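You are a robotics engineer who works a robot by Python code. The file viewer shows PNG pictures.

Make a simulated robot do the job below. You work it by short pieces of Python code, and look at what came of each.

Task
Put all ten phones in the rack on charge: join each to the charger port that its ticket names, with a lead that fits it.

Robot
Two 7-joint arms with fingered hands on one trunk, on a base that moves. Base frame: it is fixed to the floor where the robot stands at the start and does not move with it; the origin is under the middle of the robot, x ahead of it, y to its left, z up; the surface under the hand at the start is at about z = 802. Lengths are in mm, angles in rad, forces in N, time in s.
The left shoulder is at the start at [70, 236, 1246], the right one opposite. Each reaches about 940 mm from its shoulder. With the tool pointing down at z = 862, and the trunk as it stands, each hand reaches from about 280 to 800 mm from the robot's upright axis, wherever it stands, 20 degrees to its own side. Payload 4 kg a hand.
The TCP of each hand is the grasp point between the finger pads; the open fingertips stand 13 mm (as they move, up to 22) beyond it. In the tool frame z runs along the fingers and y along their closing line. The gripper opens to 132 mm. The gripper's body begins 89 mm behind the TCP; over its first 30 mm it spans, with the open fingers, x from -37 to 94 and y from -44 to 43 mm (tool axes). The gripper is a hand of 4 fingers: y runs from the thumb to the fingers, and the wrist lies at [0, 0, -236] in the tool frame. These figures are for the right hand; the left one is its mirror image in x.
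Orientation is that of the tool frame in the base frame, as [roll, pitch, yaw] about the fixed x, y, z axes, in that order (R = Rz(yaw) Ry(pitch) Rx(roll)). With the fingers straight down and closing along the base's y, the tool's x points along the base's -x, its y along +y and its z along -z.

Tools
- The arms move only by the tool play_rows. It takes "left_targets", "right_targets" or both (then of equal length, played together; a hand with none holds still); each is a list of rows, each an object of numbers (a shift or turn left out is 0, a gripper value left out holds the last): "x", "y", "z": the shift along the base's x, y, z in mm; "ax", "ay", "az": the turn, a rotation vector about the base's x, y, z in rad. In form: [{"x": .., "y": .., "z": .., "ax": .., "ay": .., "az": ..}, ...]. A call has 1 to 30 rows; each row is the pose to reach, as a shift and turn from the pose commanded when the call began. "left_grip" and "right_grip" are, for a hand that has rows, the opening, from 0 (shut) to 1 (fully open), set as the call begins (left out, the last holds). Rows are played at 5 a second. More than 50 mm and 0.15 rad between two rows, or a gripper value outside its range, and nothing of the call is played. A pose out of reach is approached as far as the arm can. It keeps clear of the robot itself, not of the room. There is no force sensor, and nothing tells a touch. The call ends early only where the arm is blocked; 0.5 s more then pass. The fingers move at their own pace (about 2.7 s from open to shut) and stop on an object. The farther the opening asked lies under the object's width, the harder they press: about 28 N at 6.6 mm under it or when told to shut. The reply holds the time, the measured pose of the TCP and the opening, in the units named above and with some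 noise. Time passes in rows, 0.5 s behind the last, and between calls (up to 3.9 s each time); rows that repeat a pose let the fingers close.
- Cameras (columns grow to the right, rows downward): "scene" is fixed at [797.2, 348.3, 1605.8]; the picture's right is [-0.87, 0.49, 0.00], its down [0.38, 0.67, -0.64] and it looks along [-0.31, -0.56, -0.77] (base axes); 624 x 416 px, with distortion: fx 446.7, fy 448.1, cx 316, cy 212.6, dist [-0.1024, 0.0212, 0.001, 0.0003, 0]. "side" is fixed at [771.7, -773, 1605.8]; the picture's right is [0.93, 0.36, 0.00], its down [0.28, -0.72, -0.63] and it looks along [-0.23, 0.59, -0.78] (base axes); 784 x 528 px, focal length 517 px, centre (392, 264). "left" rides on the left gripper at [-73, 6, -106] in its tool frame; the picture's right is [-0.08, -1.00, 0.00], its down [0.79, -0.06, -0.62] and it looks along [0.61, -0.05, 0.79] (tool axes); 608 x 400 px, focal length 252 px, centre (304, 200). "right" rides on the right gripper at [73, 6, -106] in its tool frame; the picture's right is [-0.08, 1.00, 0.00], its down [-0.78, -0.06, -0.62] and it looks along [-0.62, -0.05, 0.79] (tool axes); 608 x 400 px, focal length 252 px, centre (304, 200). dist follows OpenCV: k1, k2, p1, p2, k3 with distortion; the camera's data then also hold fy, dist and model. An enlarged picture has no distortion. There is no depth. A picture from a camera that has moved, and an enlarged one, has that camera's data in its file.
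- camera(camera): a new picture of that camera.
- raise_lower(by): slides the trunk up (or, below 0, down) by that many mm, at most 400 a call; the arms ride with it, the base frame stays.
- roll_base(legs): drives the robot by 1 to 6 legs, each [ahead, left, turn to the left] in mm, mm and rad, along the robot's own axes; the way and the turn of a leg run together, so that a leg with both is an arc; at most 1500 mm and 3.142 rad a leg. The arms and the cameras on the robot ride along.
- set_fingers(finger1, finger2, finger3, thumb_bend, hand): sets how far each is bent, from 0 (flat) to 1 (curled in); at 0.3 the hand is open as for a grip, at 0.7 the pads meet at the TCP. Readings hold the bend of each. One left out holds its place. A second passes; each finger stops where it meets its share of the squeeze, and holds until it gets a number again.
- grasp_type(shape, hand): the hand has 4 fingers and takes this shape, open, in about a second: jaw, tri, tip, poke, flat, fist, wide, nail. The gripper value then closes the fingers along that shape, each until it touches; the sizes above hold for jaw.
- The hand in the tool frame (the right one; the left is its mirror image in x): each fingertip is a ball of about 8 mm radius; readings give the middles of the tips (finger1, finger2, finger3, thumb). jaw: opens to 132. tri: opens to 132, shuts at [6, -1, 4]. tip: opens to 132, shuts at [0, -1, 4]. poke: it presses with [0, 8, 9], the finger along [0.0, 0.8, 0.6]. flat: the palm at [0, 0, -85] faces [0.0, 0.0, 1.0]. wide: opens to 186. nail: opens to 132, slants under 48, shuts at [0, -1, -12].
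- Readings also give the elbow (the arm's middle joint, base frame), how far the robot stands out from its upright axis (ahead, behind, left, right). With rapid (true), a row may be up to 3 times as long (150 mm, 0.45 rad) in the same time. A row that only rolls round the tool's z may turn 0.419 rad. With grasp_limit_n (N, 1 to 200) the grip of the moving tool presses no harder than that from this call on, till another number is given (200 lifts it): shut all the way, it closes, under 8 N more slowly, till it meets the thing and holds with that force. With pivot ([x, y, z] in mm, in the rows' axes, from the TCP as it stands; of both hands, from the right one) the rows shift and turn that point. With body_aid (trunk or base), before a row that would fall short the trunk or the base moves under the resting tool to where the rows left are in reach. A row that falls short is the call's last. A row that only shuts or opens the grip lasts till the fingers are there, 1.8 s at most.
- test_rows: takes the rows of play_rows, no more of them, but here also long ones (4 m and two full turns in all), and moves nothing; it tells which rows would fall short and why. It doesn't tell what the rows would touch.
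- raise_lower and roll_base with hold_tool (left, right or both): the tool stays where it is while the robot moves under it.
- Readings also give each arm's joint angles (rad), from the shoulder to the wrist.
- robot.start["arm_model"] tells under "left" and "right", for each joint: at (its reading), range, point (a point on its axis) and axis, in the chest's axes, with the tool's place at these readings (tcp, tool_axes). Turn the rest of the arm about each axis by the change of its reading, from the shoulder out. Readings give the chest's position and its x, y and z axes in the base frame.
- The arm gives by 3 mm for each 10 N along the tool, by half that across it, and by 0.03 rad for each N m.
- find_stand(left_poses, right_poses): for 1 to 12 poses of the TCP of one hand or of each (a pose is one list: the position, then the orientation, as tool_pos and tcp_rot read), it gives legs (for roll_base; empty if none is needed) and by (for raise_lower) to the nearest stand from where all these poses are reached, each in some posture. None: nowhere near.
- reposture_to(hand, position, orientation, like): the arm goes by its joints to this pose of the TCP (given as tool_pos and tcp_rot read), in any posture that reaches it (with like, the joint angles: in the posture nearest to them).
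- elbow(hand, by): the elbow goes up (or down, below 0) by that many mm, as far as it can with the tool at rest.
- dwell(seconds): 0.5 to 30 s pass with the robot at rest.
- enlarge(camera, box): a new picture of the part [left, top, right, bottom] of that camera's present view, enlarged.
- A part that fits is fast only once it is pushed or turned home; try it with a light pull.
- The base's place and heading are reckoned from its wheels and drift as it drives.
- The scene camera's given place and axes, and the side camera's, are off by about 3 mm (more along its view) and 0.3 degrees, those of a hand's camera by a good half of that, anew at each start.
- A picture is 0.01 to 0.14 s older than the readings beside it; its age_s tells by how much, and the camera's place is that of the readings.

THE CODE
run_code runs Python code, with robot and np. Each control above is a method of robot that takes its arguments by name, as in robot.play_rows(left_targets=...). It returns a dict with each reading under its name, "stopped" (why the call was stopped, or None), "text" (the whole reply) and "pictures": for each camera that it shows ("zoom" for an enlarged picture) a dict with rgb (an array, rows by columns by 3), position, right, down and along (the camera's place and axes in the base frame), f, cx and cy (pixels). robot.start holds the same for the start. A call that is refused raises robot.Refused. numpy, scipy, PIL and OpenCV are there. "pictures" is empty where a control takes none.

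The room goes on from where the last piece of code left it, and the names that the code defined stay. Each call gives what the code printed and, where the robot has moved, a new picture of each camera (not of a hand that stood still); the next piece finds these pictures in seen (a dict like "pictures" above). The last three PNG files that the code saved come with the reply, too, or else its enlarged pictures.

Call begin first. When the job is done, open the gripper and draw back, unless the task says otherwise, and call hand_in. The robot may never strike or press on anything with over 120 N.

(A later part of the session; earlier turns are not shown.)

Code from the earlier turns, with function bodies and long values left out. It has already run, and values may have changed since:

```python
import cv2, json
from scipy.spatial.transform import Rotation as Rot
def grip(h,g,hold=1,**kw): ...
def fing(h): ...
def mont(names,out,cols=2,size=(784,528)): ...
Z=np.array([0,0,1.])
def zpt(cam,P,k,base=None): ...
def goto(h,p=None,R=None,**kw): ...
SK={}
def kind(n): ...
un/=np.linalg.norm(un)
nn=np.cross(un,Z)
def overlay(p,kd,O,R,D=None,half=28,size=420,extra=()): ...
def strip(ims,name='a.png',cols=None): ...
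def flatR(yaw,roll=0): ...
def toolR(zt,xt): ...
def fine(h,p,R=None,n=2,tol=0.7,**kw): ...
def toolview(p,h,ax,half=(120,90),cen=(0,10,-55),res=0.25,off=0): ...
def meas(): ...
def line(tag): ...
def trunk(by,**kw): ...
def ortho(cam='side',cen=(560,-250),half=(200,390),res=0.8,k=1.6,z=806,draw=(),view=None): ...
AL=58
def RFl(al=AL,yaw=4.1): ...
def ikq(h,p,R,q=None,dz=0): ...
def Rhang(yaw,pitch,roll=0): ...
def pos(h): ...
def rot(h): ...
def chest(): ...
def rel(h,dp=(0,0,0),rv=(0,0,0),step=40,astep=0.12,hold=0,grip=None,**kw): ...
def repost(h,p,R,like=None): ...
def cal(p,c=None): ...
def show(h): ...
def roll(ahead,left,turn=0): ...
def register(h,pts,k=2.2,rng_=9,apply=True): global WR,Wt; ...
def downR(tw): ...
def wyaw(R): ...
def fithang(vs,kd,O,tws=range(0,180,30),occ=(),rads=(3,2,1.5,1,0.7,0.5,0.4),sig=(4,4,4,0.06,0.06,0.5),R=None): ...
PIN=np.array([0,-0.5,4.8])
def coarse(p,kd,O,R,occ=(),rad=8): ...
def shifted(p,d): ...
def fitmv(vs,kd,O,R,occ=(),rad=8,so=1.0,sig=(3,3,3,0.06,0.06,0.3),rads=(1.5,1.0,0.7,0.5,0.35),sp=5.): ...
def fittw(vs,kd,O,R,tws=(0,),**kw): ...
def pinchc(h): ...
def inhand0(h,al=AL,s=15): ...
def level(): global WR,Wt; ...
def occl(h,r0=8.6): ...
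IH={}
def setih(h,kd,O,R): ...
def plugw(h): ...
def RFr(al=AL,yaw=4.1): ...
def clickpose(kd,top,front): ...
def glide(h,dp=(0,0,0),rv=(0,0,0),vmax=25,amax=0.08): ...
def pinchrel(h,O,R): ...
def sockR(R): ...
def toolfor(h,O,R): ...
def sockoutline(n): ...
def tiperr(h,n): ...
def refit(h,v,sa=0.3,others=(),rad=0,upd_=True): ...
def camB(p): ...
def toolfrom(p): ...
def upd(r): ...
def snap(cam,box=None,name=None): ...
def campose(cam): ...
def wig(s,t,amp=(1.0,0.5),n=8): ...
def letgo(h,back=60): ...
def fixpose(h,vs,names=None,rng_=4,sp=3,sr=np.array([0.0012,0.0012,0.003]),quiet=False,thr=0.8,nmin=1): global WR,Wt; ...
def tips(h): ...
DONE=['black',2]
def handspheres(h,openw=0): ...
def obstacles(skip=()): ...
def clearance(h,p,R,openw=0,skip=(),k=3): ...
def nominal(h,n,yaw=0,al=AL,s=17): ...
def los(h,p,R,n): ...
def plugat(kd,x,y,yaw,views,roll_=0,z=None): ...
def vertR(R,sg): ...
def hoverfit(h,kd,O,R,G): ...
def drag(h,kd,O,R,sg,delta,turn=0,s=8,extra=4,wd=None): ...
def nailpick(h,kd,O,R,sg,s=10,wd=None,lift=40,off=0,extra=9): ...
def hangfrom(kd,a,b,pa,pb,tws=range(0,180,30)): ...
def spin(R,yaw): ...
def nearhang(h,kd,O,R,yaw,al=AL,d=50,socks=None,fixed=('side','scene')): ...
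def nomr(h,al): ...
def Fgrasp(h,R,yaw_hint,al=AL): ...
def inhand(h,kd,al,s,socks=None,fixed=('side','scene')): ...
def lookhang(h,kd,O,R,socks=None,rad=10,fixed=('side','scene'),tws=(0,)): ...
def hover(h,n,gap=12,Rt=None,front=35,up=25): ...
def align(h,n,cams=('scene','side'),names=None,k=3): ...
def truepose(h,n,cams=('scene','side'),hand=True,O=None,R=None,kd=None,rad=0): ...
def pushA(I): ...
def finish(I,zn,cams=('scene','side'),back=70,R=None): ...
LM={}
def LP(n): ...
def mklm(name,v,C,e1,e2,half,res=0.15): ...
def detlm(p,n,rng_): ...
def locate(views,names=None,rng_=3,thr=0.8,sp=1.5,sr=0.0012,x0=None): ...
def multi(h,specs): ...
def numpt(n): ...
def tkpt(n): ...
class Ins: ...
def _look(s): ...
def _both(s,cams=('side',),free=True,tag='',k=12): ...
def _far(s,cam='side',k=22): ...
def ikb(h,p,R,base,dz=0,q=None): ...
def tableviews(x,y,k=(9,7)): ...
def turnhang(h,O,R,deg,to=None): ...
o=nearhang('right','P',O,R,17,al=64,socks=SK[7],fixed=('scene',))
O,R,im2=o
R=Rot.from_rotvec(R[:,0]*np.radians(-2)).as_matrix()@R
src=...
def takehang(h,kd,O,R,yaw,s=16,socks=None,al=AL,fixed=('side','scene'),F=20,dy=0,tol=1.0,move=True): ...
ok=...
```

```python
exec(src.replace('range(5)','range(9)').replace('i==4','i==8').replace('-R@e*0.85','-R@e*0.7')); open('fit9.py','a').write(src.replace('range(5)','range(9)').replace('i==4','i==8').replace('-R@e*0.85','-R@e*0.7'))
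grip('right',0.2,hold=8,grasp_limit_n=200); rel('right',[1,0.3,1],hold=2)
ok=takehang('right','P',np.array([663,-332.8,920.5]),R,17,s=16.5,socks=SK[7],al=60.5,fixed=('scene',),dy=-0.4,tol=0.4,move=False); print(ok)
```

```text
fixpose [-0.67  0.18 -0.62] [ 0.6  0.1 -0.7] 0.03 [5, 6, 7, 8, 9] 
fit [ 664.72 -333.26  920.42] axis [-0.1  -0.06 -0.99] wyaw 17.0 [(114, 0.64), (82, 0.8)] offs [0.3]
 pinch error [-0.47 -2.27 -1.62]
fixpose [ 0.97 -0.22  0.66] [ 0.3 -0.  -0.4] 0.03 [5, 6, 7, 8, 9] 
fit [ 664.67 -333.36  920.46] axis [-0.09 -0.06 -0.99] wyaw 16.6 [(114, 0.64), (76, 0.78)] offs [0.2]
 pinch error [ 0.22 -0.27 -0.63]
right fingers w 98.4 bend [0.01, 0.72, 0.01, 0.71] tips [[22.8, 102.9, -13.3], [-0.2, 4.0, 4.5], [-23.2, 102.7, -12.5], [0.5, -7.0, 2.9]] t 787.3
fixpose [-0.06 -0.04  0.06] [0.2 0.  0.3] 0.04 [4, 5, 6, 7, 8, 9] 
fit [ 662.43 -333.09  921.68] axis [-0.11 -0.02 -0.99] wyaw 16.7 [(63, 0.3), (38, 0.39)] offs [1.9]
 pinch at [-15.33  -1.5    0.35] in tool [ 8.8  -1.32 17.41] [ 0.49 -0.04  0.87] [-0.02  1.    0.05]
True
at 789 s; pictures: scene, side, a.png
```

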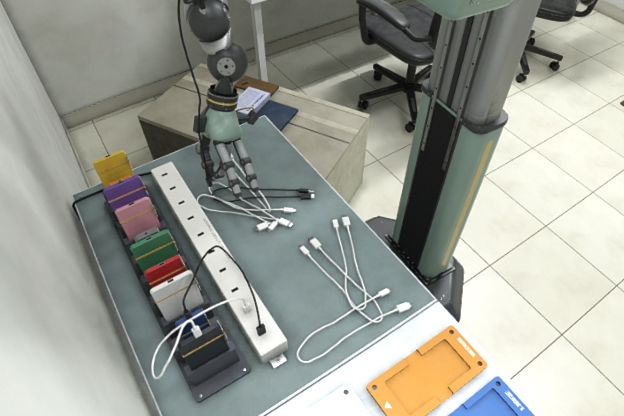

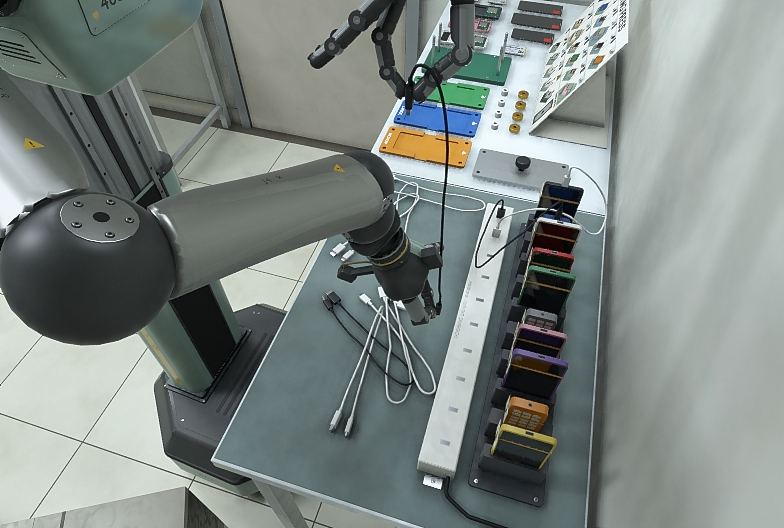

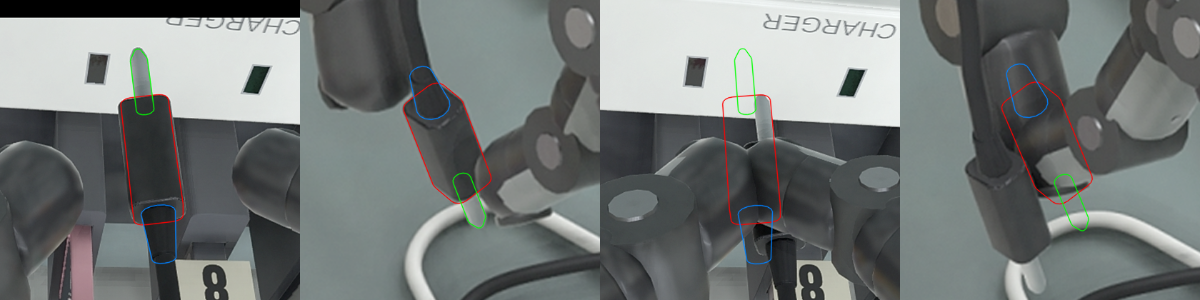

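```python
src='''
def takehang(h,kd,O,R,yaw,s=16,socks=None,al=AL,fixed=('side','scene'),F=20,dy=0,tol=1.0,move=True):
    Rg=Fgrasp(h,R,yaw,al); G=O-s*R[:,0]; hz=Rg[:,2]*[1,1,0]; sg=np.sign(hz@R[:,1])
    if move:
        r=goto(h,G+dy*sg*R[:,1]-Rg@PIN,Rg,step=12,astep=0.05,hold=2,grip=0.2)
        if not r['ok']: return None
    upd(robot.dwell(seconds=1))
    for i in range(9):
        O,R,ims=lookhang(h,kd,O,R,socks=socks,rad=5,fixed=fixed)
        e=pinchrel(h,O,R)+[s,-dy*sg,0]; print(' pinch error',e*[1,sg,1])
        if abs(e[0])<1.6 and abs(e[1])<tol and abs(e[2])<2: break
        if np.abs(e).max()>9 or i==8: print('too far off'); strip(ims); return None
        rel(h,-R@e*0.8,hold=3)
    if kd!='A':
        grip(h,0.0,hold=10,grasp_limit_n=4); fing(h); ims=ims[:1]+inhand(h,kd,al,s-e[0],socks=socks,fixed=fixed)[:1]
        grip(h,0.0,hold=3,grasp_limit_n=10)
    grip(h,0.0,hold=9 if kd=='A' else 3,grasp_limit_n=F); upd(robot.set_fingers(finger1=0.0,finger3=0.0,hand=h)); fing(h)
    i2=inhand(h,kd,al,s-e[0],socks=socks,fixed=fixed); level()
    strip([cv2.resize(x,(300,300)) for x in ims+i2]); return True
'''
open('fit9.py','a').write(src); exec(src)
grip('right',0.2,hold=8,grasp_limit_n=200); upd(robot.dwell(seconds=1))
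ok=takehang('right','P',np.array([664,-333,920.5]),R,17,s=16,socks=SK[7],al=60.5,fixed=('scene',),dy=-0.2,tol=0.5,move=False); print(ok)
```

```text
fixpose [0.02 0.01 0.07] [ 0.7  0.  -0.6] 0.03 [5, 6, 7, 8, 9] 
fit [ 665.17 -332.56  920.59] axis [-0.09 -0.06 -0.99] wyaw 16.9 [(114, 0.62), (74, 0.78)] offs [0.6]
 pinch error [-0.08 -1.1   0.01]
fixpose [-0.25  0.04  0.64] [0.2 0.  0.3] 0.03 [5, 6, 7, 8, 9] 
fit [ 665.57 -332.67  920.27] axis [-0.09 -0.06 -0.99] wyaw 16.1 [(113, 0.62), (69, 0.81)] offs [0.4]
 pinch error [-0.57 -0.42  0.17]
right tip w 4.1 bend [0.17, 0.69, 0.18, 0.69] tips [[23.1, 86.8, -0.5], [0.1, 9.7, 4.9], [-22.5, 85.7, -1.1], [-0.2, -9.9, 2.9]] t 802.6
fixpose [-0.05 -0.12  0.03] [0.2 0.  0.6] 0.04 [4, 5, 6, 7, 8, 9] 
fit [ 665.9  -332.6   922.33] axis [-0.12 -0.08 -0.99] wyaw 16.5 [(71, 0.79), (47, 0.74)] offs [0.4]
 pinch at [-14.42   1.26  -0.25] in tool [ 6.29 -1.53 17.8 ] [ 0.51 -0.09  0.86] [0.01 1.   0.1 ]
right fingers w 98.7 bend [0.03, 0.7, 0.03, 0.69] tips [[23.4, 100.9, -10.8], [-0.4, 9.7, 4.4], [-23.1, 100.7, -11.0], [0.6, -9.7, 2.8]] t 805.3
fixpose [ 0.02 -0.08 -0.  ] [0.2 0.  0.2] 0.05 [4, 5, 6, 7, 8, 9] 
fit [ 665.59 -332.58  922.63] axis [-0.12 -0.07 -0.99] wyaw 15.4 [(67, 0.78), (48, 0.77)] offs [0.4]
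 pinch at [-14.16   0.91  -0.37] in tool [ 6.44 -1.37 17.42] [ 0.51 -0.08  0.86] [-0.01  0.99  0.1 ]
True
at 805 s; pictures: scene, side, a.png
```

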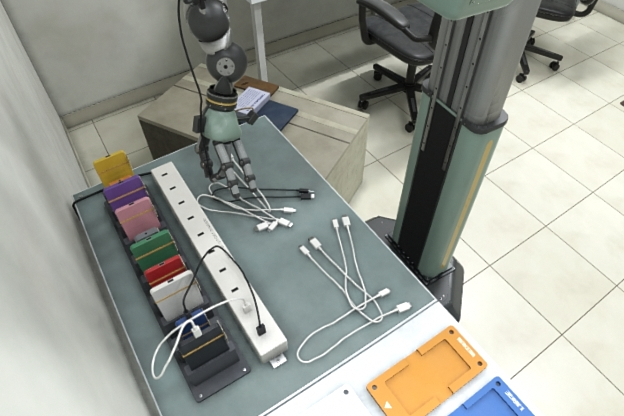

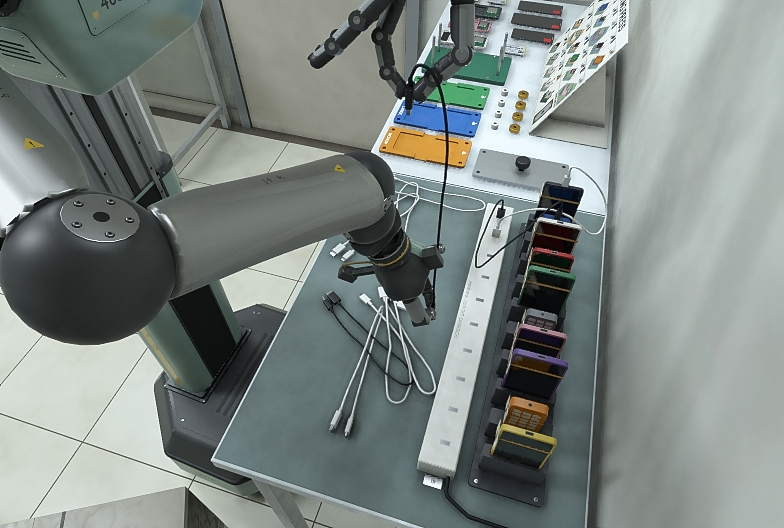

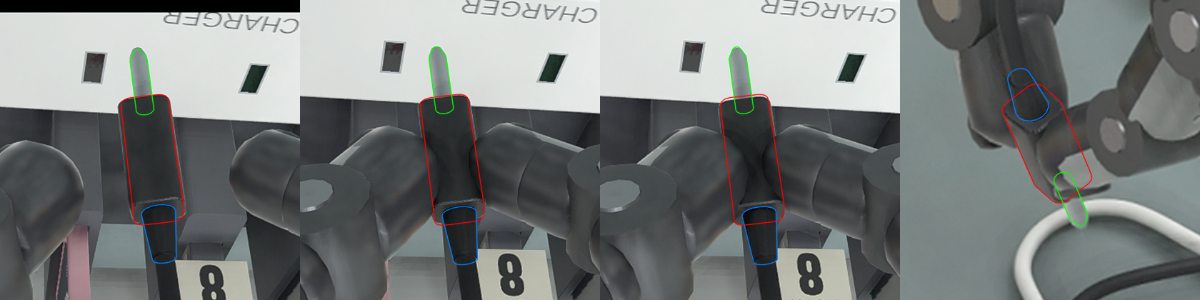

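```python
goto('right',[680,-500,1030],RFr(60,25),step=25)
goto('left',[630,-330,1220],step=25)
goto('right',[690,-620,1080],step=25)
goto('left',[660,-340,1060],RFl(58,4.1),step=20,astep=0.1)
show('left'); show('right')
```

```text
left pos [ 658.5 -341.8 1059.3] z [ 0.53  0.04 -0.85] x [0.84 0.06 0.53] w 102.4 q [ 1.73 -0.11 -2.02  1.72 -1.27 -0.45  1.92] elb [ 541. -113. 1463.] t 814.7
right pos [ 692.1 -620.5 1080.1] z [ 0.45  0.22 -0.87] x [-0.78 -0.37 -0.5 ] w 100.8 q [ 1.67  1.3  -1.92  1.97 -0.81 -0.17  0.15] elb [ 318. -842. 1423.] t 814.7
at 815 s; pictures: scene, right, left, side
```

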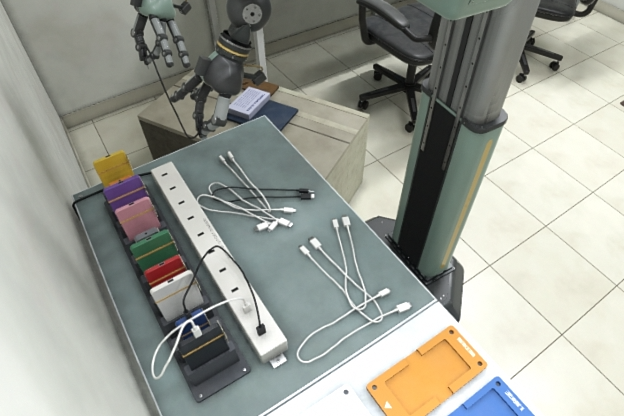

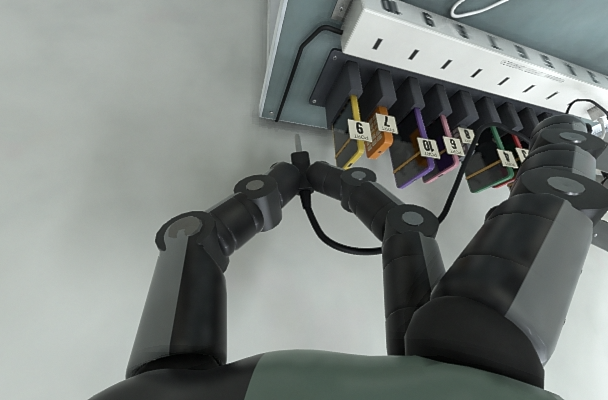

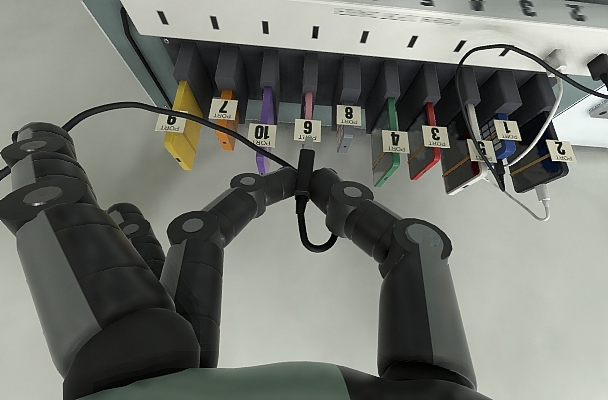

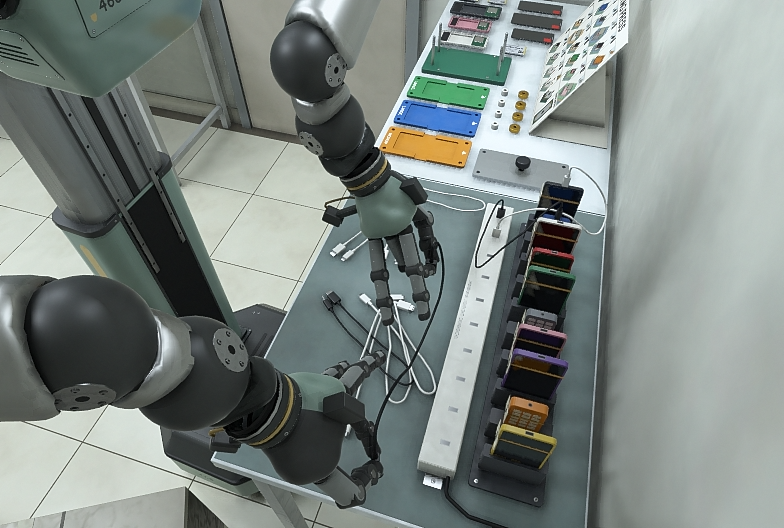

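```python
src='''
def align(h,n,cams=('scene','side'),k=2,Rt=None):
    I=Ins(h,n); I.marks()
    O,R,ims=truepose(h,n,cams=cams,rad=1.5); setih(h,IH[h][0],O,R); I.first=ims
    tl=np.degrees([R[:,0]@nn,R[:,0]@un,R[:,1]@un*np.sign(R[:,1]@nn) if I.kd!='P' else 0])
    if np.abs(tl).max()>2.2:
        p,Rr=toolfor(h,SK[n]+[0,0,I.l+11],sockR(R) if Rt is None else Rt); fine(h,p,Rr,step=5,astep=0.03); I.marks()
        O,R,ims=truepose(h,n,cams=cams,rad=1.5); setih(h,IH[h][0],O,R); I.first=ims
    I.meas(tag='start')
    for i in range(k): I.to([0,0,3.6-0.4*i]); I.meas(tag='hover')
    return I
def _marks(s,vs=None):
    h,n=s.h,s.n; vs=vs or s.look(); LM.clear()
    ok=fixpose(h,vs,names=[n]+[k for k in SK if k not in DONE and k!=n and isinstance(k,int) and isinstance(n,int)],rng_=5); v=cal(vs[1])
    if isinstance(n,int):
        for k in(n-1,n,n+1):
            if 1<=k<=10: mklm('n%d'%k,v,numpt(k),un,Z,(12,15))
        s.names=list(LM)+[k for k in(n-2,n-1,n+1,n+2) if k in SK and k not in DONE]
    else:
        for v in(cal(vs[0]),v):
            if 't' not in LM: mklm('t',v,tkpt(n),un,Z,(13,12))
        s.names=list(LM)
    print('marks',s.names); return ok
Ins.marks=_marks
Ins.look=lambda s: multi(s.h,getattr(s,'specs',None) or [(SK[s.n]+[0,0,14],3.2),(SK[s.n]-[26,0,8],1.3)])
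'''
open('fit9.py','a').write(src); exec(src)
goto('right',[705,-610,1060],step=20)
ok=hover('left',8)
if ok: I=align('left',8); I.close(); strip(I.first+I.ims[-2:])
```

```text
clear [(4.5, 'thumb', 'charger'), (6.5, 'f2', 'charger'), (16.8, 'f1', 'charger')]
left pos [ 735.7 -380.2  883.6] z [ 0.54 -0.05 -0.84] x [0.84 0.07 0.53] w 102.4 q [ 1.28 -0.16 -2.1   1.08 -0.79 -0.57  1.28] elb [ 518. -128. 1313.] t 821.2
fixpose [-0.85  0.04  0.39] [-1.2 -0.1 -1.2] 0.14 [8, 8, 6, 7, 9, 10] 
marks ['n7', 'n8', 'n9', 6, 7, 9, 10]
tip [-0.96  0.53 10.71] front [-0.85  0.54 19.71] tilt [-0.7 -0.1  0.3] [(86, 0.87), (74, 0.54), (44, 0.84)]
start tip [-0.65  0.71 11.46] cmd [-0.65  0.71 11.46] tilt [-1.2  0.   0.7] slip [-0.7  0.4 -0.1] [-0.4  0.1 -0.5] [(60, 0.93)]
hover tip [-1.    0.39  2.78] cmd [-0.5   0.2   3.19] tilt [-1.1  0.1  1. ] slip [ 0.4 -0.2 -0. ] [-0.3  0.1  0.2] [(77, 0.9)]
hover tip [0.01 0.24 2.68] cmd [0.   0.08 3.03] tilt [-1.2  0.3  0.9] slip [-0.1  0.1 -0. ] [ 0.1  0.1 -0. ] [(77, 0.9)]
at 823 s; pictures: scene, right, left, side, a.png
```

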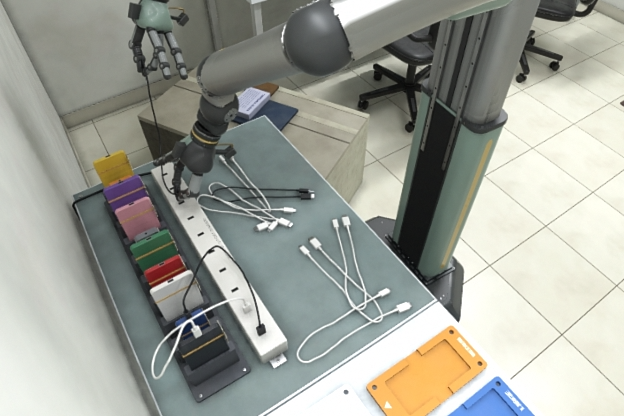

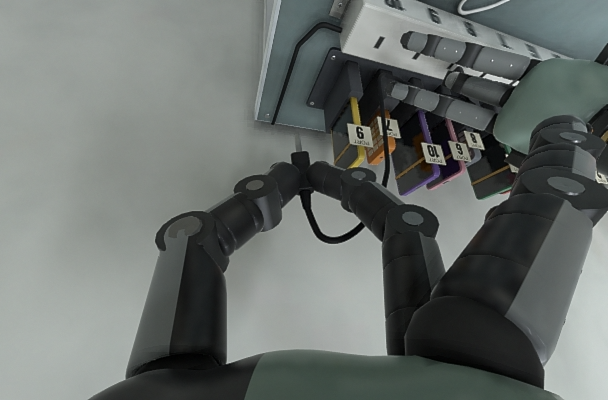

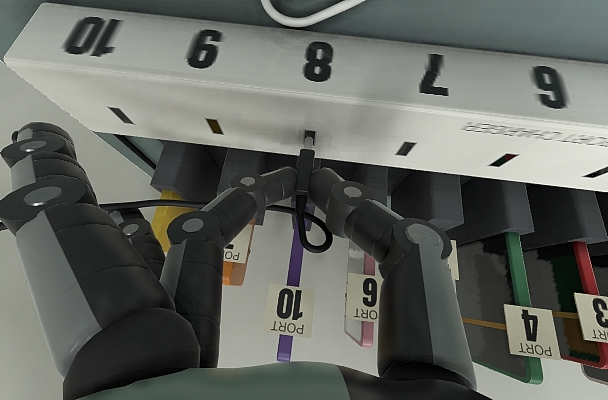

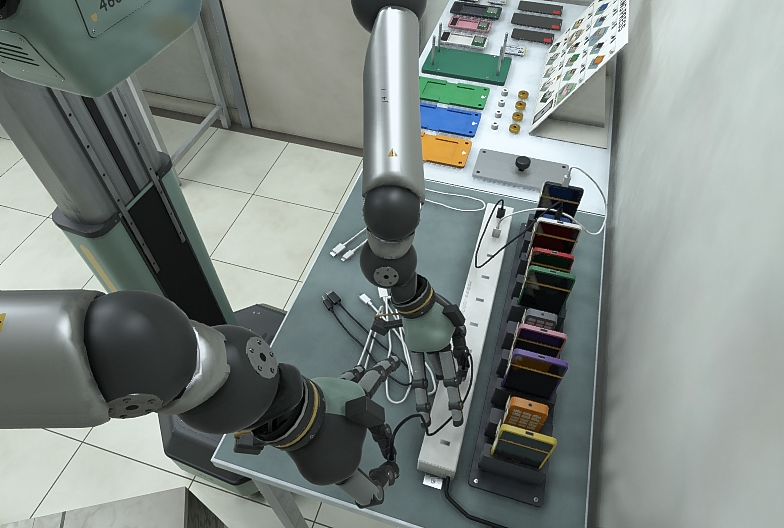

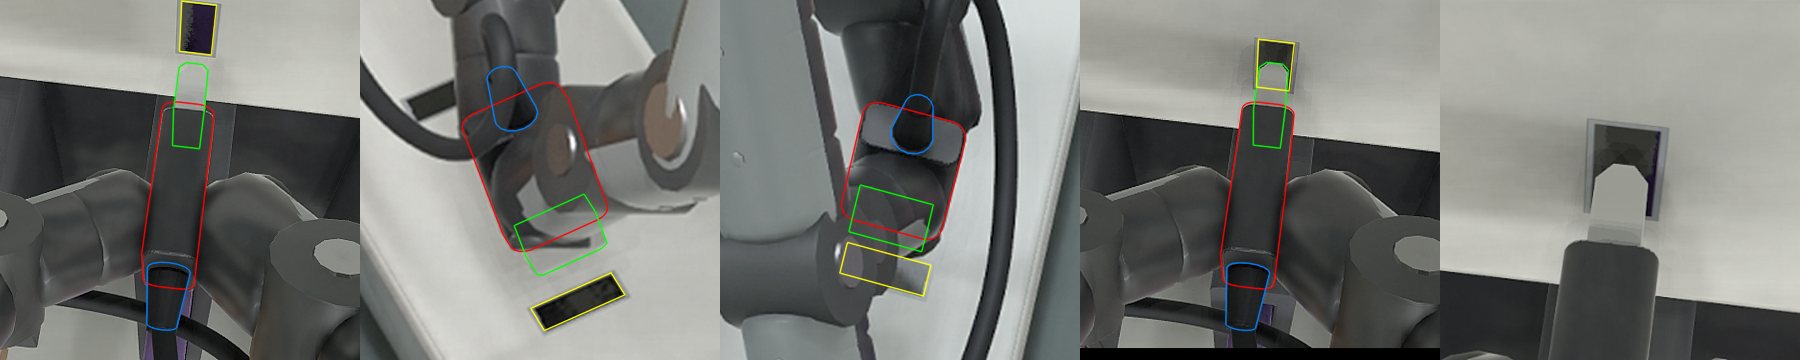

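```python
I.ims=[]
I.wig([0.2,0,-4],amp=(0.6,0.4)); e=I.meas(False,'enter'); I.close()
if e[2]<-1.5:
    I.wig([0,0,-8],amp=(0.8,0.4)); e=I.meas(False,'push'); I.close()
I.pics(4)
```

```text
enter tip [ 0.31  0.06 -1.96] cmd [ 0.2  0.  -4. ] tilt [-0.6  0.4  0.8] slip [-0.6  0.3 -0. ] [0.  0.1 0.5] [(77, 0.96)]
push tip [ 0.81  0.01 -4.21] cmd [ 0.  0. -8.] tilt [-0.4  0.2  0.5] slip [ 0.2 -0.1  0.1] [ 0.3 -0.1  0.1] [(78, 0.85)]
at 827 s; pictures: scene, left, side, a.png
```

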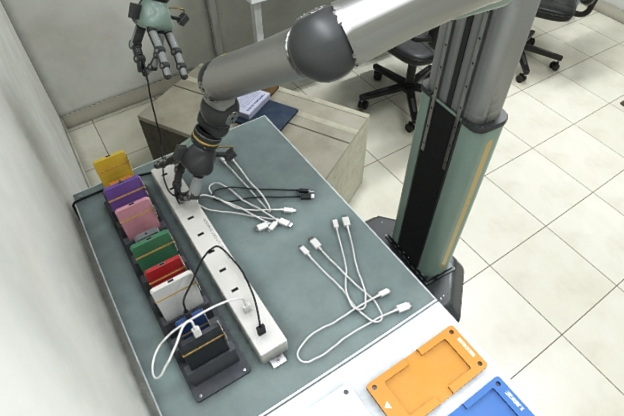

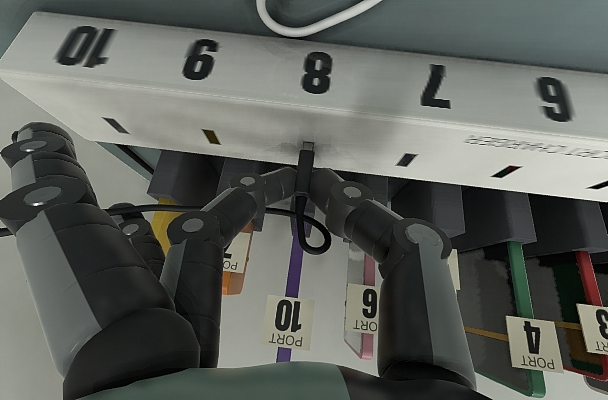

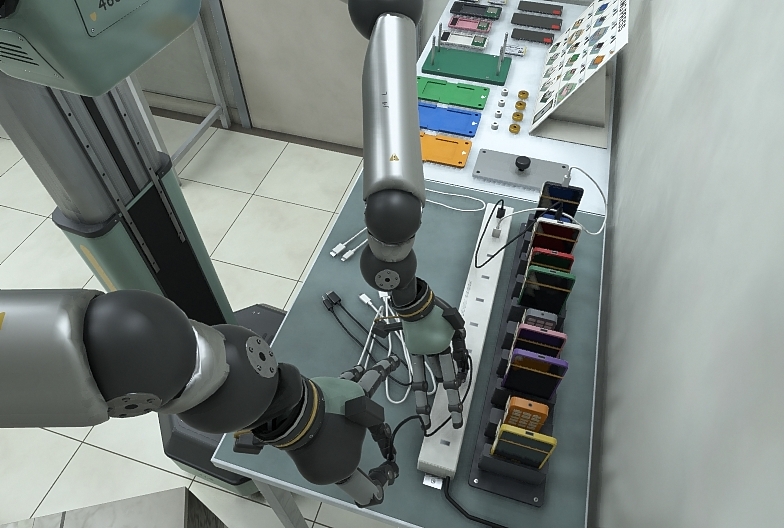

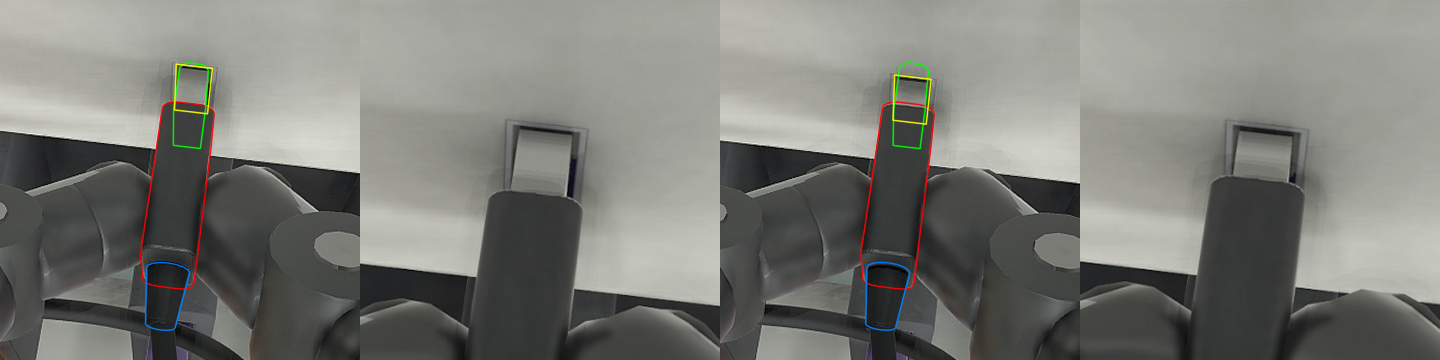

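```python
src='''
def home(I,zs,x=-0.3,amp=(0.8,0.4)):
    es=[]
    for z in zs:
        I.wig([x,0,z],amp=amp); es.append(I.meas(False,'push')[2]); I.close()
    return es
'''
open('fit9.py','a').write(src); exec(src)
es=home(I,(-12,-15.5,-18))
if es[-1]<-8.2: O=finish(I,-9.8)
else: I.pics(4)
```

```text
push tip [-0.08 -0.05 -8.59] cmd [ -0.3   0.  -12. ] tilt [-0.   0.9 -0.5] slip [ 0.2 -0.1 -0. ] [1.1 0.7 0.3] [(77, 0.71)]
push tip [ 0.72 -0.03 -9.97] cmd [ -0.3   0.  -15.5] tilt [ 0.   0.9 -0.2] slip [-0.4  0.2 -0. ] [-0.3  0.1 -0. ] [(84, 0.71)]
push tip [ 1.25 -0.08 -9.92] cmd [ -0.3   0.  -18. ] tilt [ 0.1  1.3 -0.6] slip [-0.5  0.3 -0.1] [ 0.3  0.3 -0. ] [(78, 0.74)]
light pull: hand rose 3.3
left fingers w 115.7 bend [0.0, 0.62, 0.08, 0.6] tips [[-23.3, 104.7, -13.1], [-0.6, 22.2, 4.7], [23.3, 93.7, -5.5], [-0.7, -23.2, 3.0]] t 838.4
tip [ 0.08  0.1  -9.84] front [ 0.02  0.08 -0.84] tilt [0.3 0.2 0.4] [(115, 0.75), (115, 0.63), (88, 0.84)]
at 841 s; pictures: scene, left, side, a.png
```

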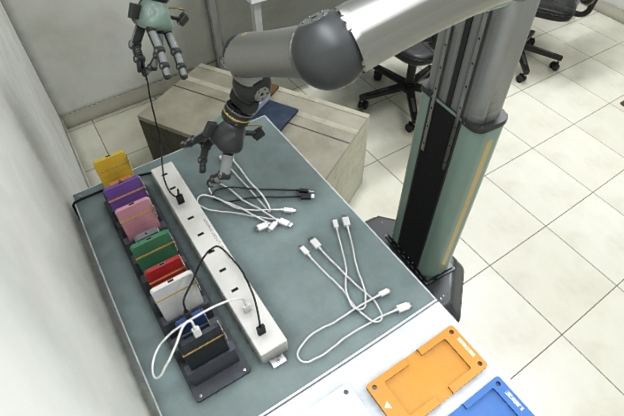

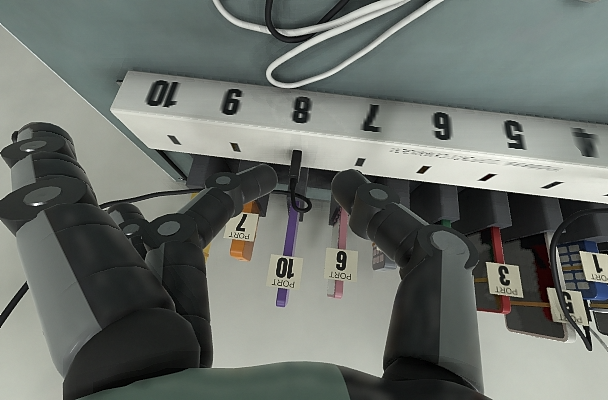

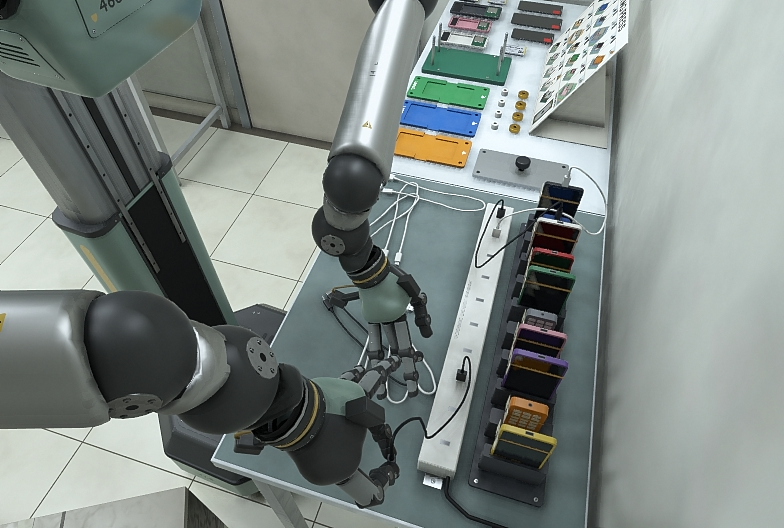

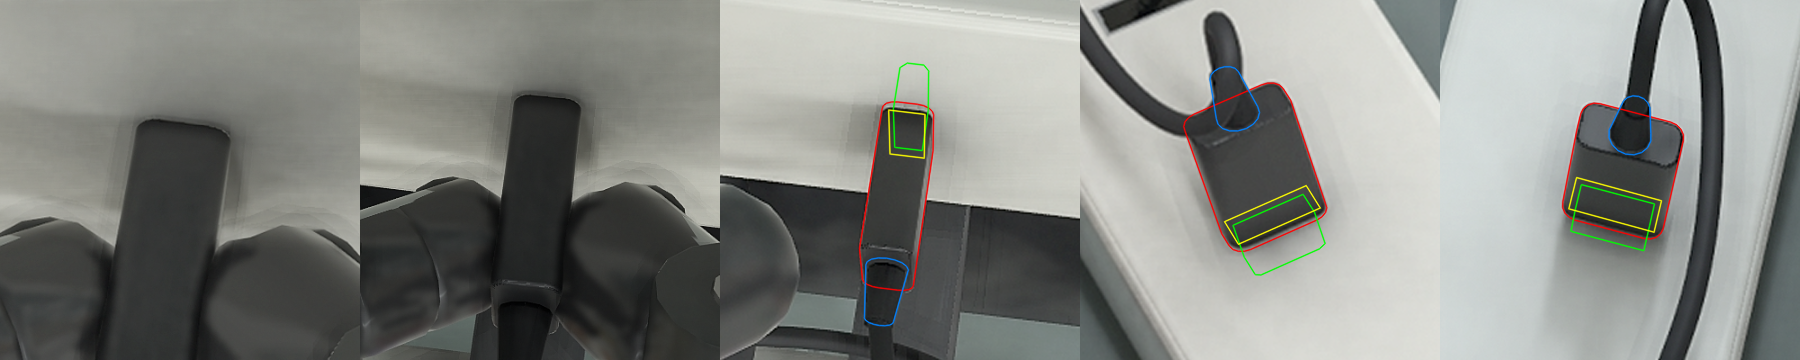

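```python
rel('left',(-30,20,70),step=25); goto('left',[600,-60,1120],RFl(58,-25),step=35); show('left')
O,R=plugw('right'); print(wyaw(R),R[:,1])
for yw in(55,62,68,75):
    Rt=downR(yw+180); p,Rr=toolfor('right',SK['grey'],Rt); print(yw,Rr[:,2].round(2),clearance('right',p,Rr,k=4),los('right',p,Rr,'grey'),ikq('right',p,Rr)[1:])
Rt=downR(66+180); p,Rr=toolfor('right',SK['grey']+[0,0,13.8+75],Rt)
r=goto('right',[750,-440,1075],RFr(60,45),step=22); r=goto('right',p+[0,0,25],Rr,step=20); r=goto('right',p,Rr,step=12); show('right')
```

```text
left pos [ 598.3  -60.1 1118.7] z [ 0.47 -0.23 -0.85] x [ 0.77 -0.36  0.53] w 115.7 q [ 1.62  1.23 -1.8   2.4  -0.97 -0.47  0.59] elb [ 346.  270. 1431.] t 844.7
21.703621152288235 [-0.93 -0.37  0.01]
55 [ 0.2   0.47 -0.86] [(3.2, 'thumb', 'pink'), (5.3, 'thumb', 'grey'), (6.8, 'f2', 'grey'), (17.6, 'f2', 'grey_tk')] (3.8, 'pink') (np.float64(0.0), 0.52, array([ 520., -525., 1299.]))
62 [ 0.15  0.5  -0.86] [(5.0, 'thumb', 'grey'), (5.1, 'thumb', 'pink'), (6.6, 'f2', 'grey'), (17.2, 'f2', 'grey_tk')] (0.1, 'pink') (np.float64(0.0), 0.42, array([ 524., -492., 1312.]))
68 [ 0.09  0.51 -0.86] [(4.8, 'thumb', 'grey'), (6.5, 'f2', 'grey'), (7.3, 'thumb', 'pink'), (16.9, 'f2', 'grey_tk')] (-1.3, 'pink') (np.float64(0.0), 0.33, array([ 524., -468., 1317.]))
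75 [ 0.03  0.52 -0.86] [(4.6, 'thumb', 'grey'), (6.5, 'f2', 'grey'), (11.0, 'thumb', 'pink'), (16.7, 'f2', 'grey_tk')] (-2.4, 'pink') (np.float64(0.0), 0.23, array([ 518., -452., 1308.]))
right pos [ 834.6 -269.9 1027.7] z [ 0.1   0.51 -0.86] x [-0.33 -0.79 -0.51] w 100.8 q [ 1.48  0.19 -1.92  0.88 -0.75  0.45 -0.32] elb [ 541. -554. 1390.] t 851.6
at 852 s; pictures: scene, right, left, side
```

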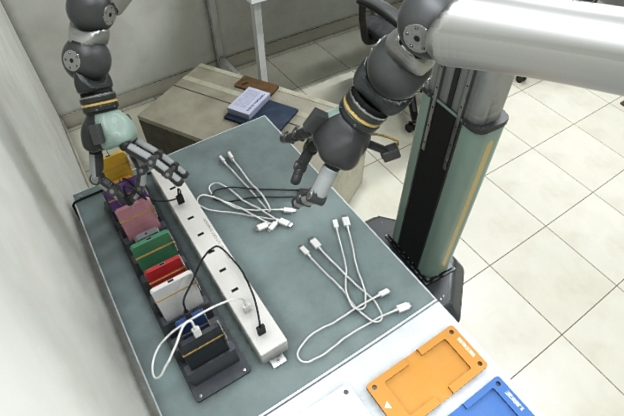

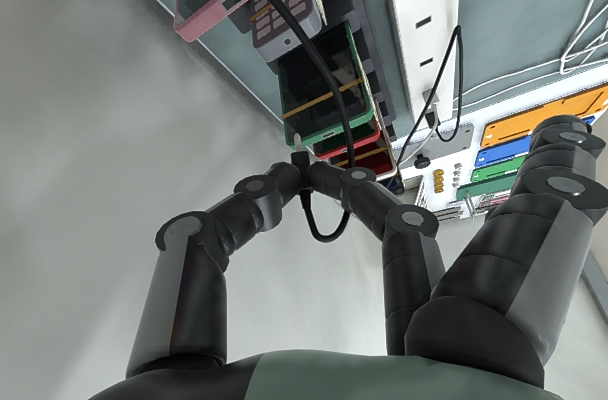

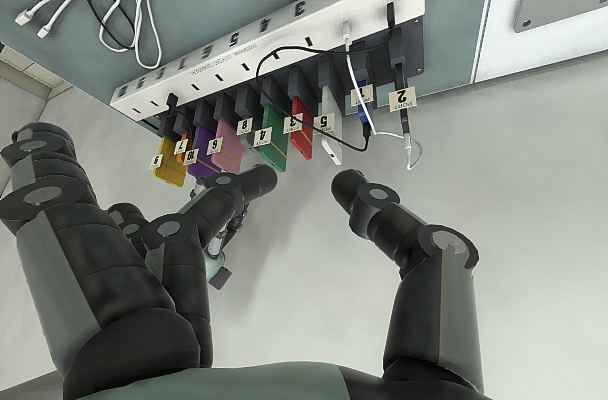

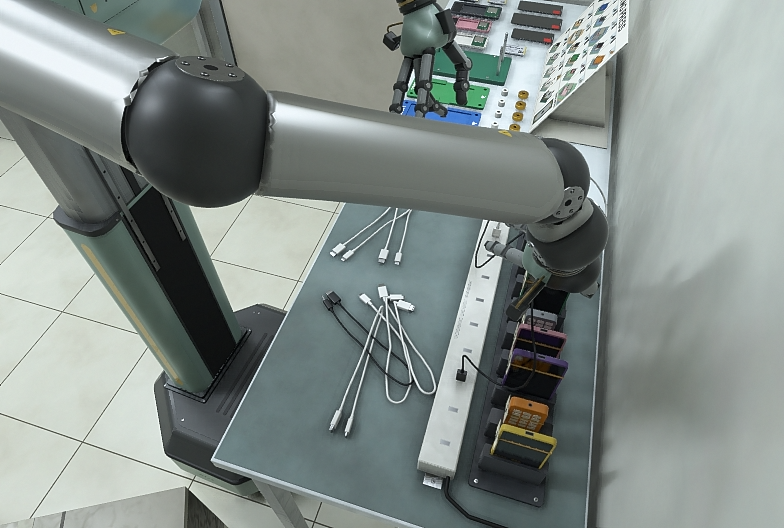

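```python
vs=multi('right',[(SK['green'],2.2),(SK[4],2.5),(SK['grey'],3)])
fixpose('right',vs,rng_=6)
O,R=plugw('right'); G=O-6*R[:,0]
v=[cal(zpt('right',G,3.6)),cal(zpt('scene',G,8))]
O2,R2,ims=fittw(v,'P',O,R,so=0.1,rad=2,sp=1.5,occ=occl('right'),sig=(1.5,1.5,1.5,0.06,0.06,0.05))
print(O2-O,R2[:,0]); setih('right','P',O2,R2)
p,Rr=toolfor('right',SK['grey']+[0,0,13.8+13],Rt); print(clearance('right',p-[0,0,27],Rr,k=4))
r=goto('right',p+[0,0,15],Rr,step=8); r=fine('right',p,Rr,step=6); show('right')
vs=multi('right',[(SK['grey']+[0,0,14],3.2),(SK['grey']-[18,0,5],1.35)])
s=zpt('scene',SK['grey']+[0,0,18],8)
mont(vs+[s],'a.png',cols=3,size=(608,400)); strip(ims,'b.png')
```

```text
fixpose [-1.25 -0.61 -0.04] [-0.  -1.5 -1.7] 0.04 ['green', 3, 'green', 3, 4, 'grey'] 
fit [ 834.78 -266.47 1009.5 ] axis [-0.01 -0.01 -1.  ] wyaw 63.1 [(70, 0.83), (56, 0.68)] offs [0.0]
[ 0.26  0.39 -0.23] [-0.01 -0.01 -1.  ]
[(4.8, 'thumb', 'grey'), (6.5, 'f2', 'grey'), (7.0, 'thumb', 'pink'), (16.7, 'cam', 'purple_tk')]
right pos [ 833.5 -270.9  964.7] z [ 0.08  0.52 -0.85] x [-0.29 -0.8  -0.52] w 100.8 q [ 1.36  0.08 -2.    0.63 -0.66  0.58 -0.42] elb [ 538. -515. 1347.] t 855.6
at 856 s; pictures: scene, right, side, a.png, b.png
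```

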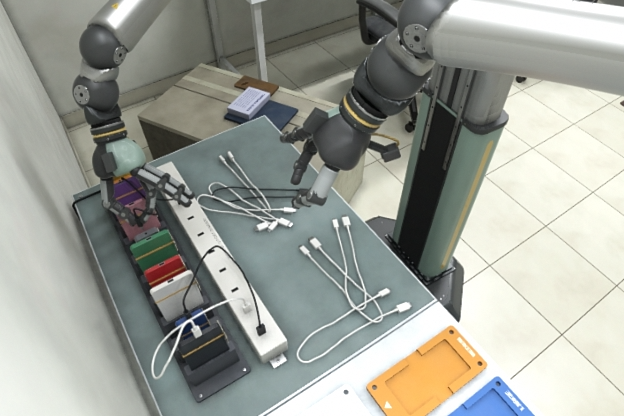

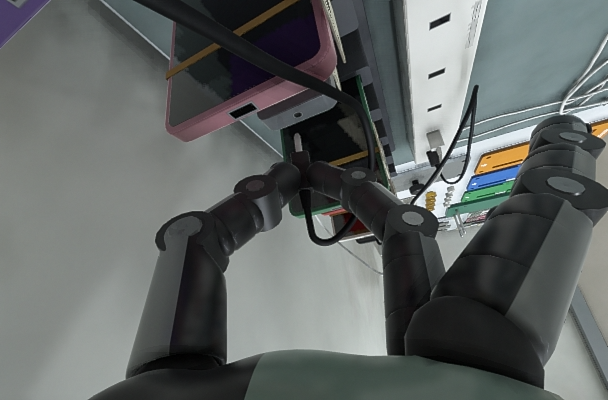

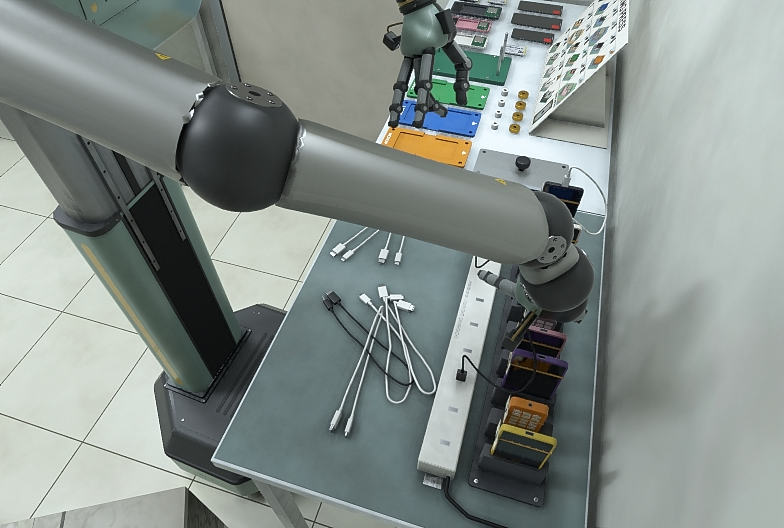

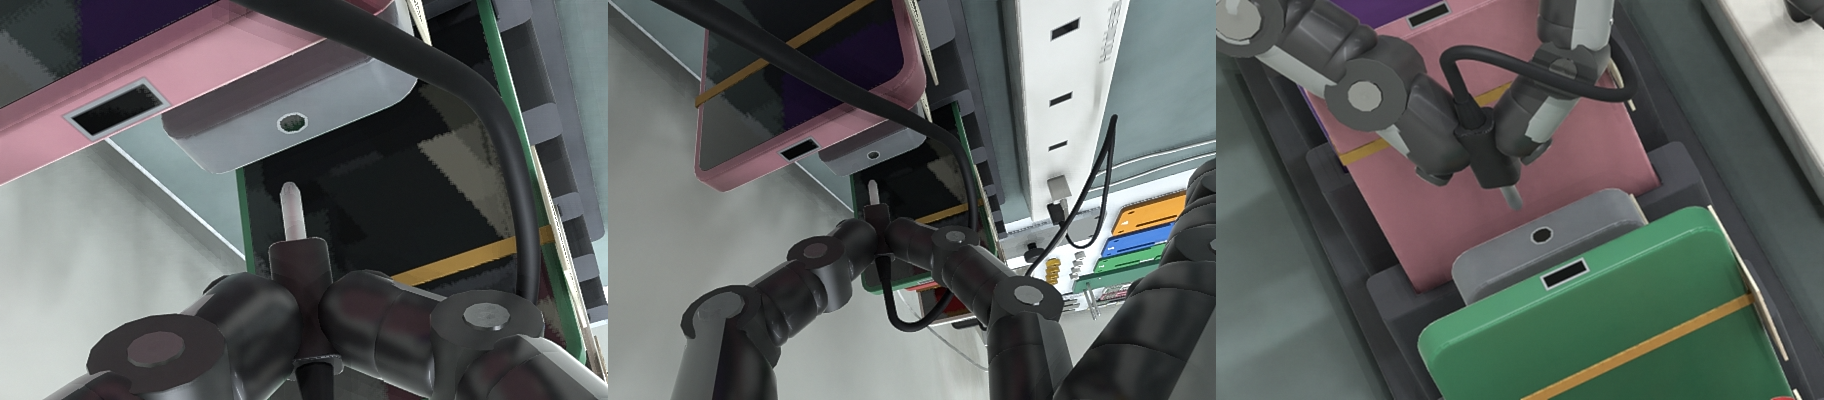

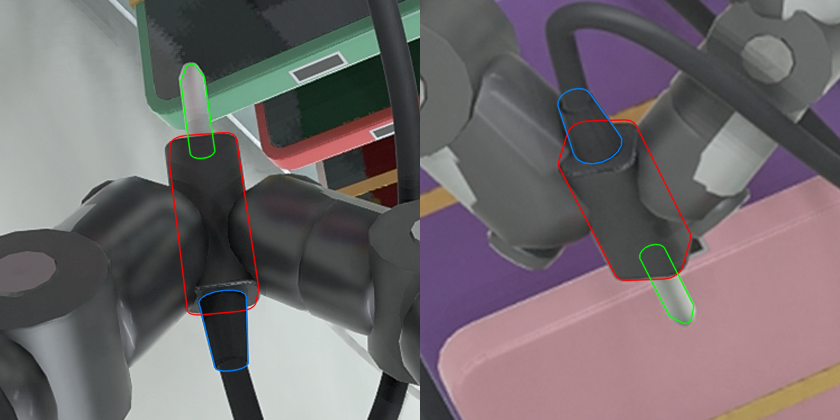

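```python
I=Ins('right','grey',names=['pink','grey',3,4,5]); I.specs=[(SK['grey']+[0,0,16],3.2),(SK['grey']-[40,-30,20],1.5)]
I.both(cams=('scene',),tag='start',k=10)
for z in(4,3.5): I.to([0,0,z]); I.both(cams=('scene',),tag='hover',k=10)
I.far('scene',16); I.pics(5)
```

```text
start tip [ 2.12 -0.28 12.85] cmd [ 2.12 -0.28 12.85] tilt [-0.3  0.1 49.8] slip [ 0.1  0.2 -0.1] [(59, 0.78), (52, 0.79)]
hover tip [-0.33  0.54  4.31] cmd [-0.17  0.27  4.15] tilt [-0.4  0.2 48.5] slip [-0.1  0.1  0. ] [(72, 0.75), (50, 0.78)]
hover tip [-0.74 -0.38  2.52] cmd [-0.25 -0.13  3.17] tilt [-0.4  0.3 47.3] slip [-0.   0.1  0. ] [(72, 0.76), (54, 0.8)]
at 857 s; pictures: scene, right, side, a.png
```

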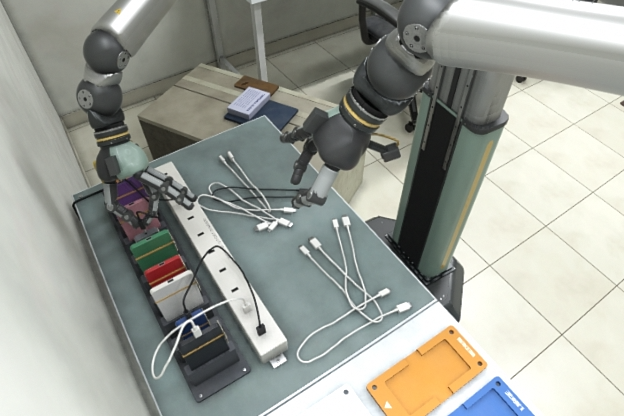

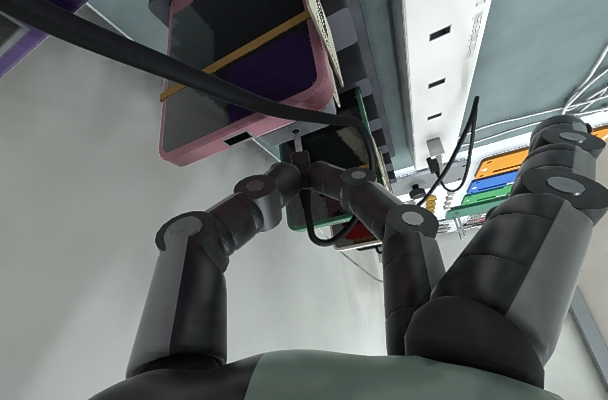

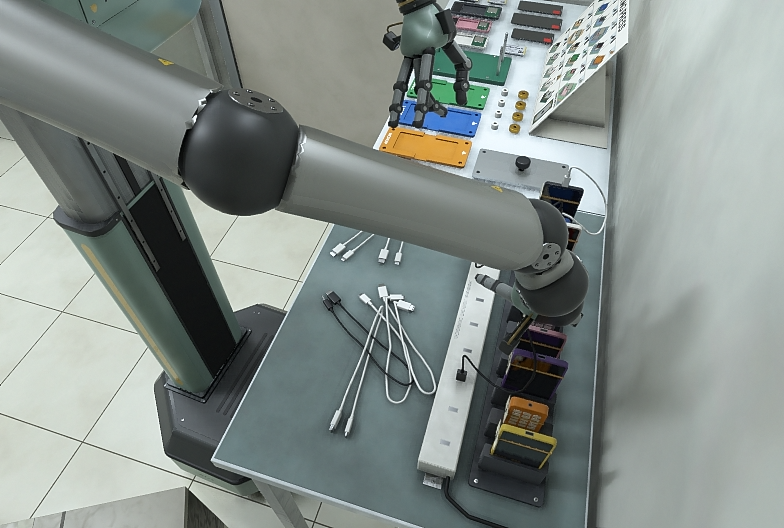

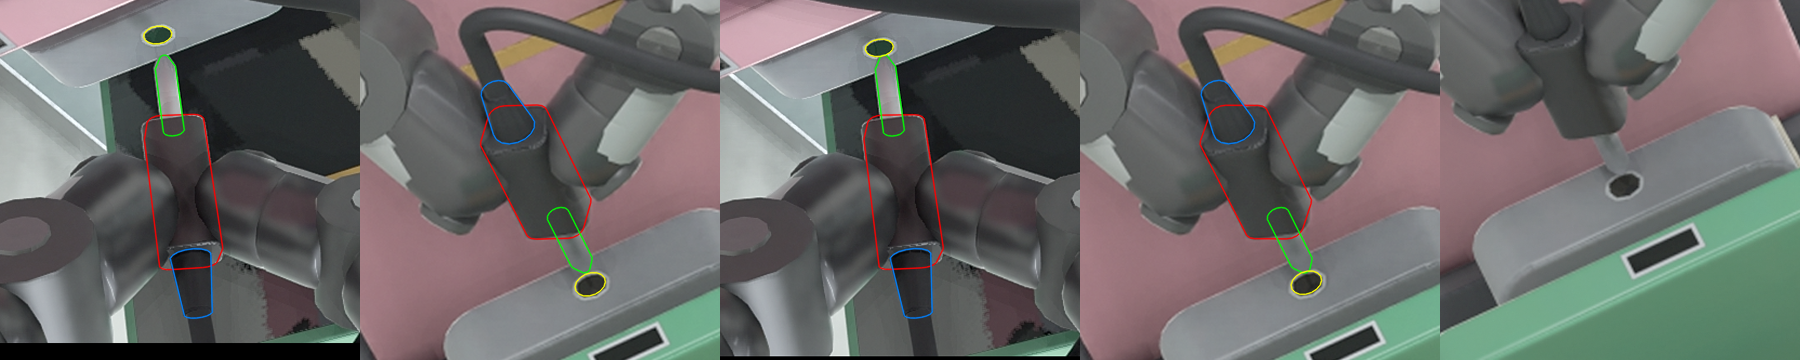

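```python
I.ims=[]; keep=[]
for z,y in((-4,0),(-9,-0.3),(-14,-0.6),(-18,-0.8)):
    I.wig([0.1,y,z],amp=(0.4,0.4)); e=I.both(cams=('scene',),free=False,tag='push',k=10); I.far('scene',16); keep.append(I.ims[-1])
    if e[2]>z*0.5: break
I.close(); strip(keep+[I.ims[-1]])
```

```text
push tip [ 0.04  0.28 -3.28] cmd [ 0.1  0.  -4. ] tilt [-0.   1.2 46.4] slip [-0.1 -0.4  0.1] [(71, 0.79), (54, 0.83)]
push tip [ 0.16  0.25 -7.53] cmd [ 0.1 -0.3 -9. ] tilt [-0.3  1.4 45.7] slip [-0.6 -0.   0.1] [(69, 0.54), (54, 0.65)]
push tip [  0.36  -0.49 -10.16] cmd [  0.1  -0.6 -14. ] tilt [-0.3  1.  46.2] slip [ 0.1  0.3 -0. ] [(71, 0.41), (53, 0.55)]
push tip [  0.88   0.11 -13.77] cmd [  0.1  -0.8 -18. ] tilt [ 0.3  1.7 46.3] slip [-0.5 -0.4  0.1] [(69, 0.41), (53, 0.57)]
at 866 s; pictures: scene, right, side, a.png
```

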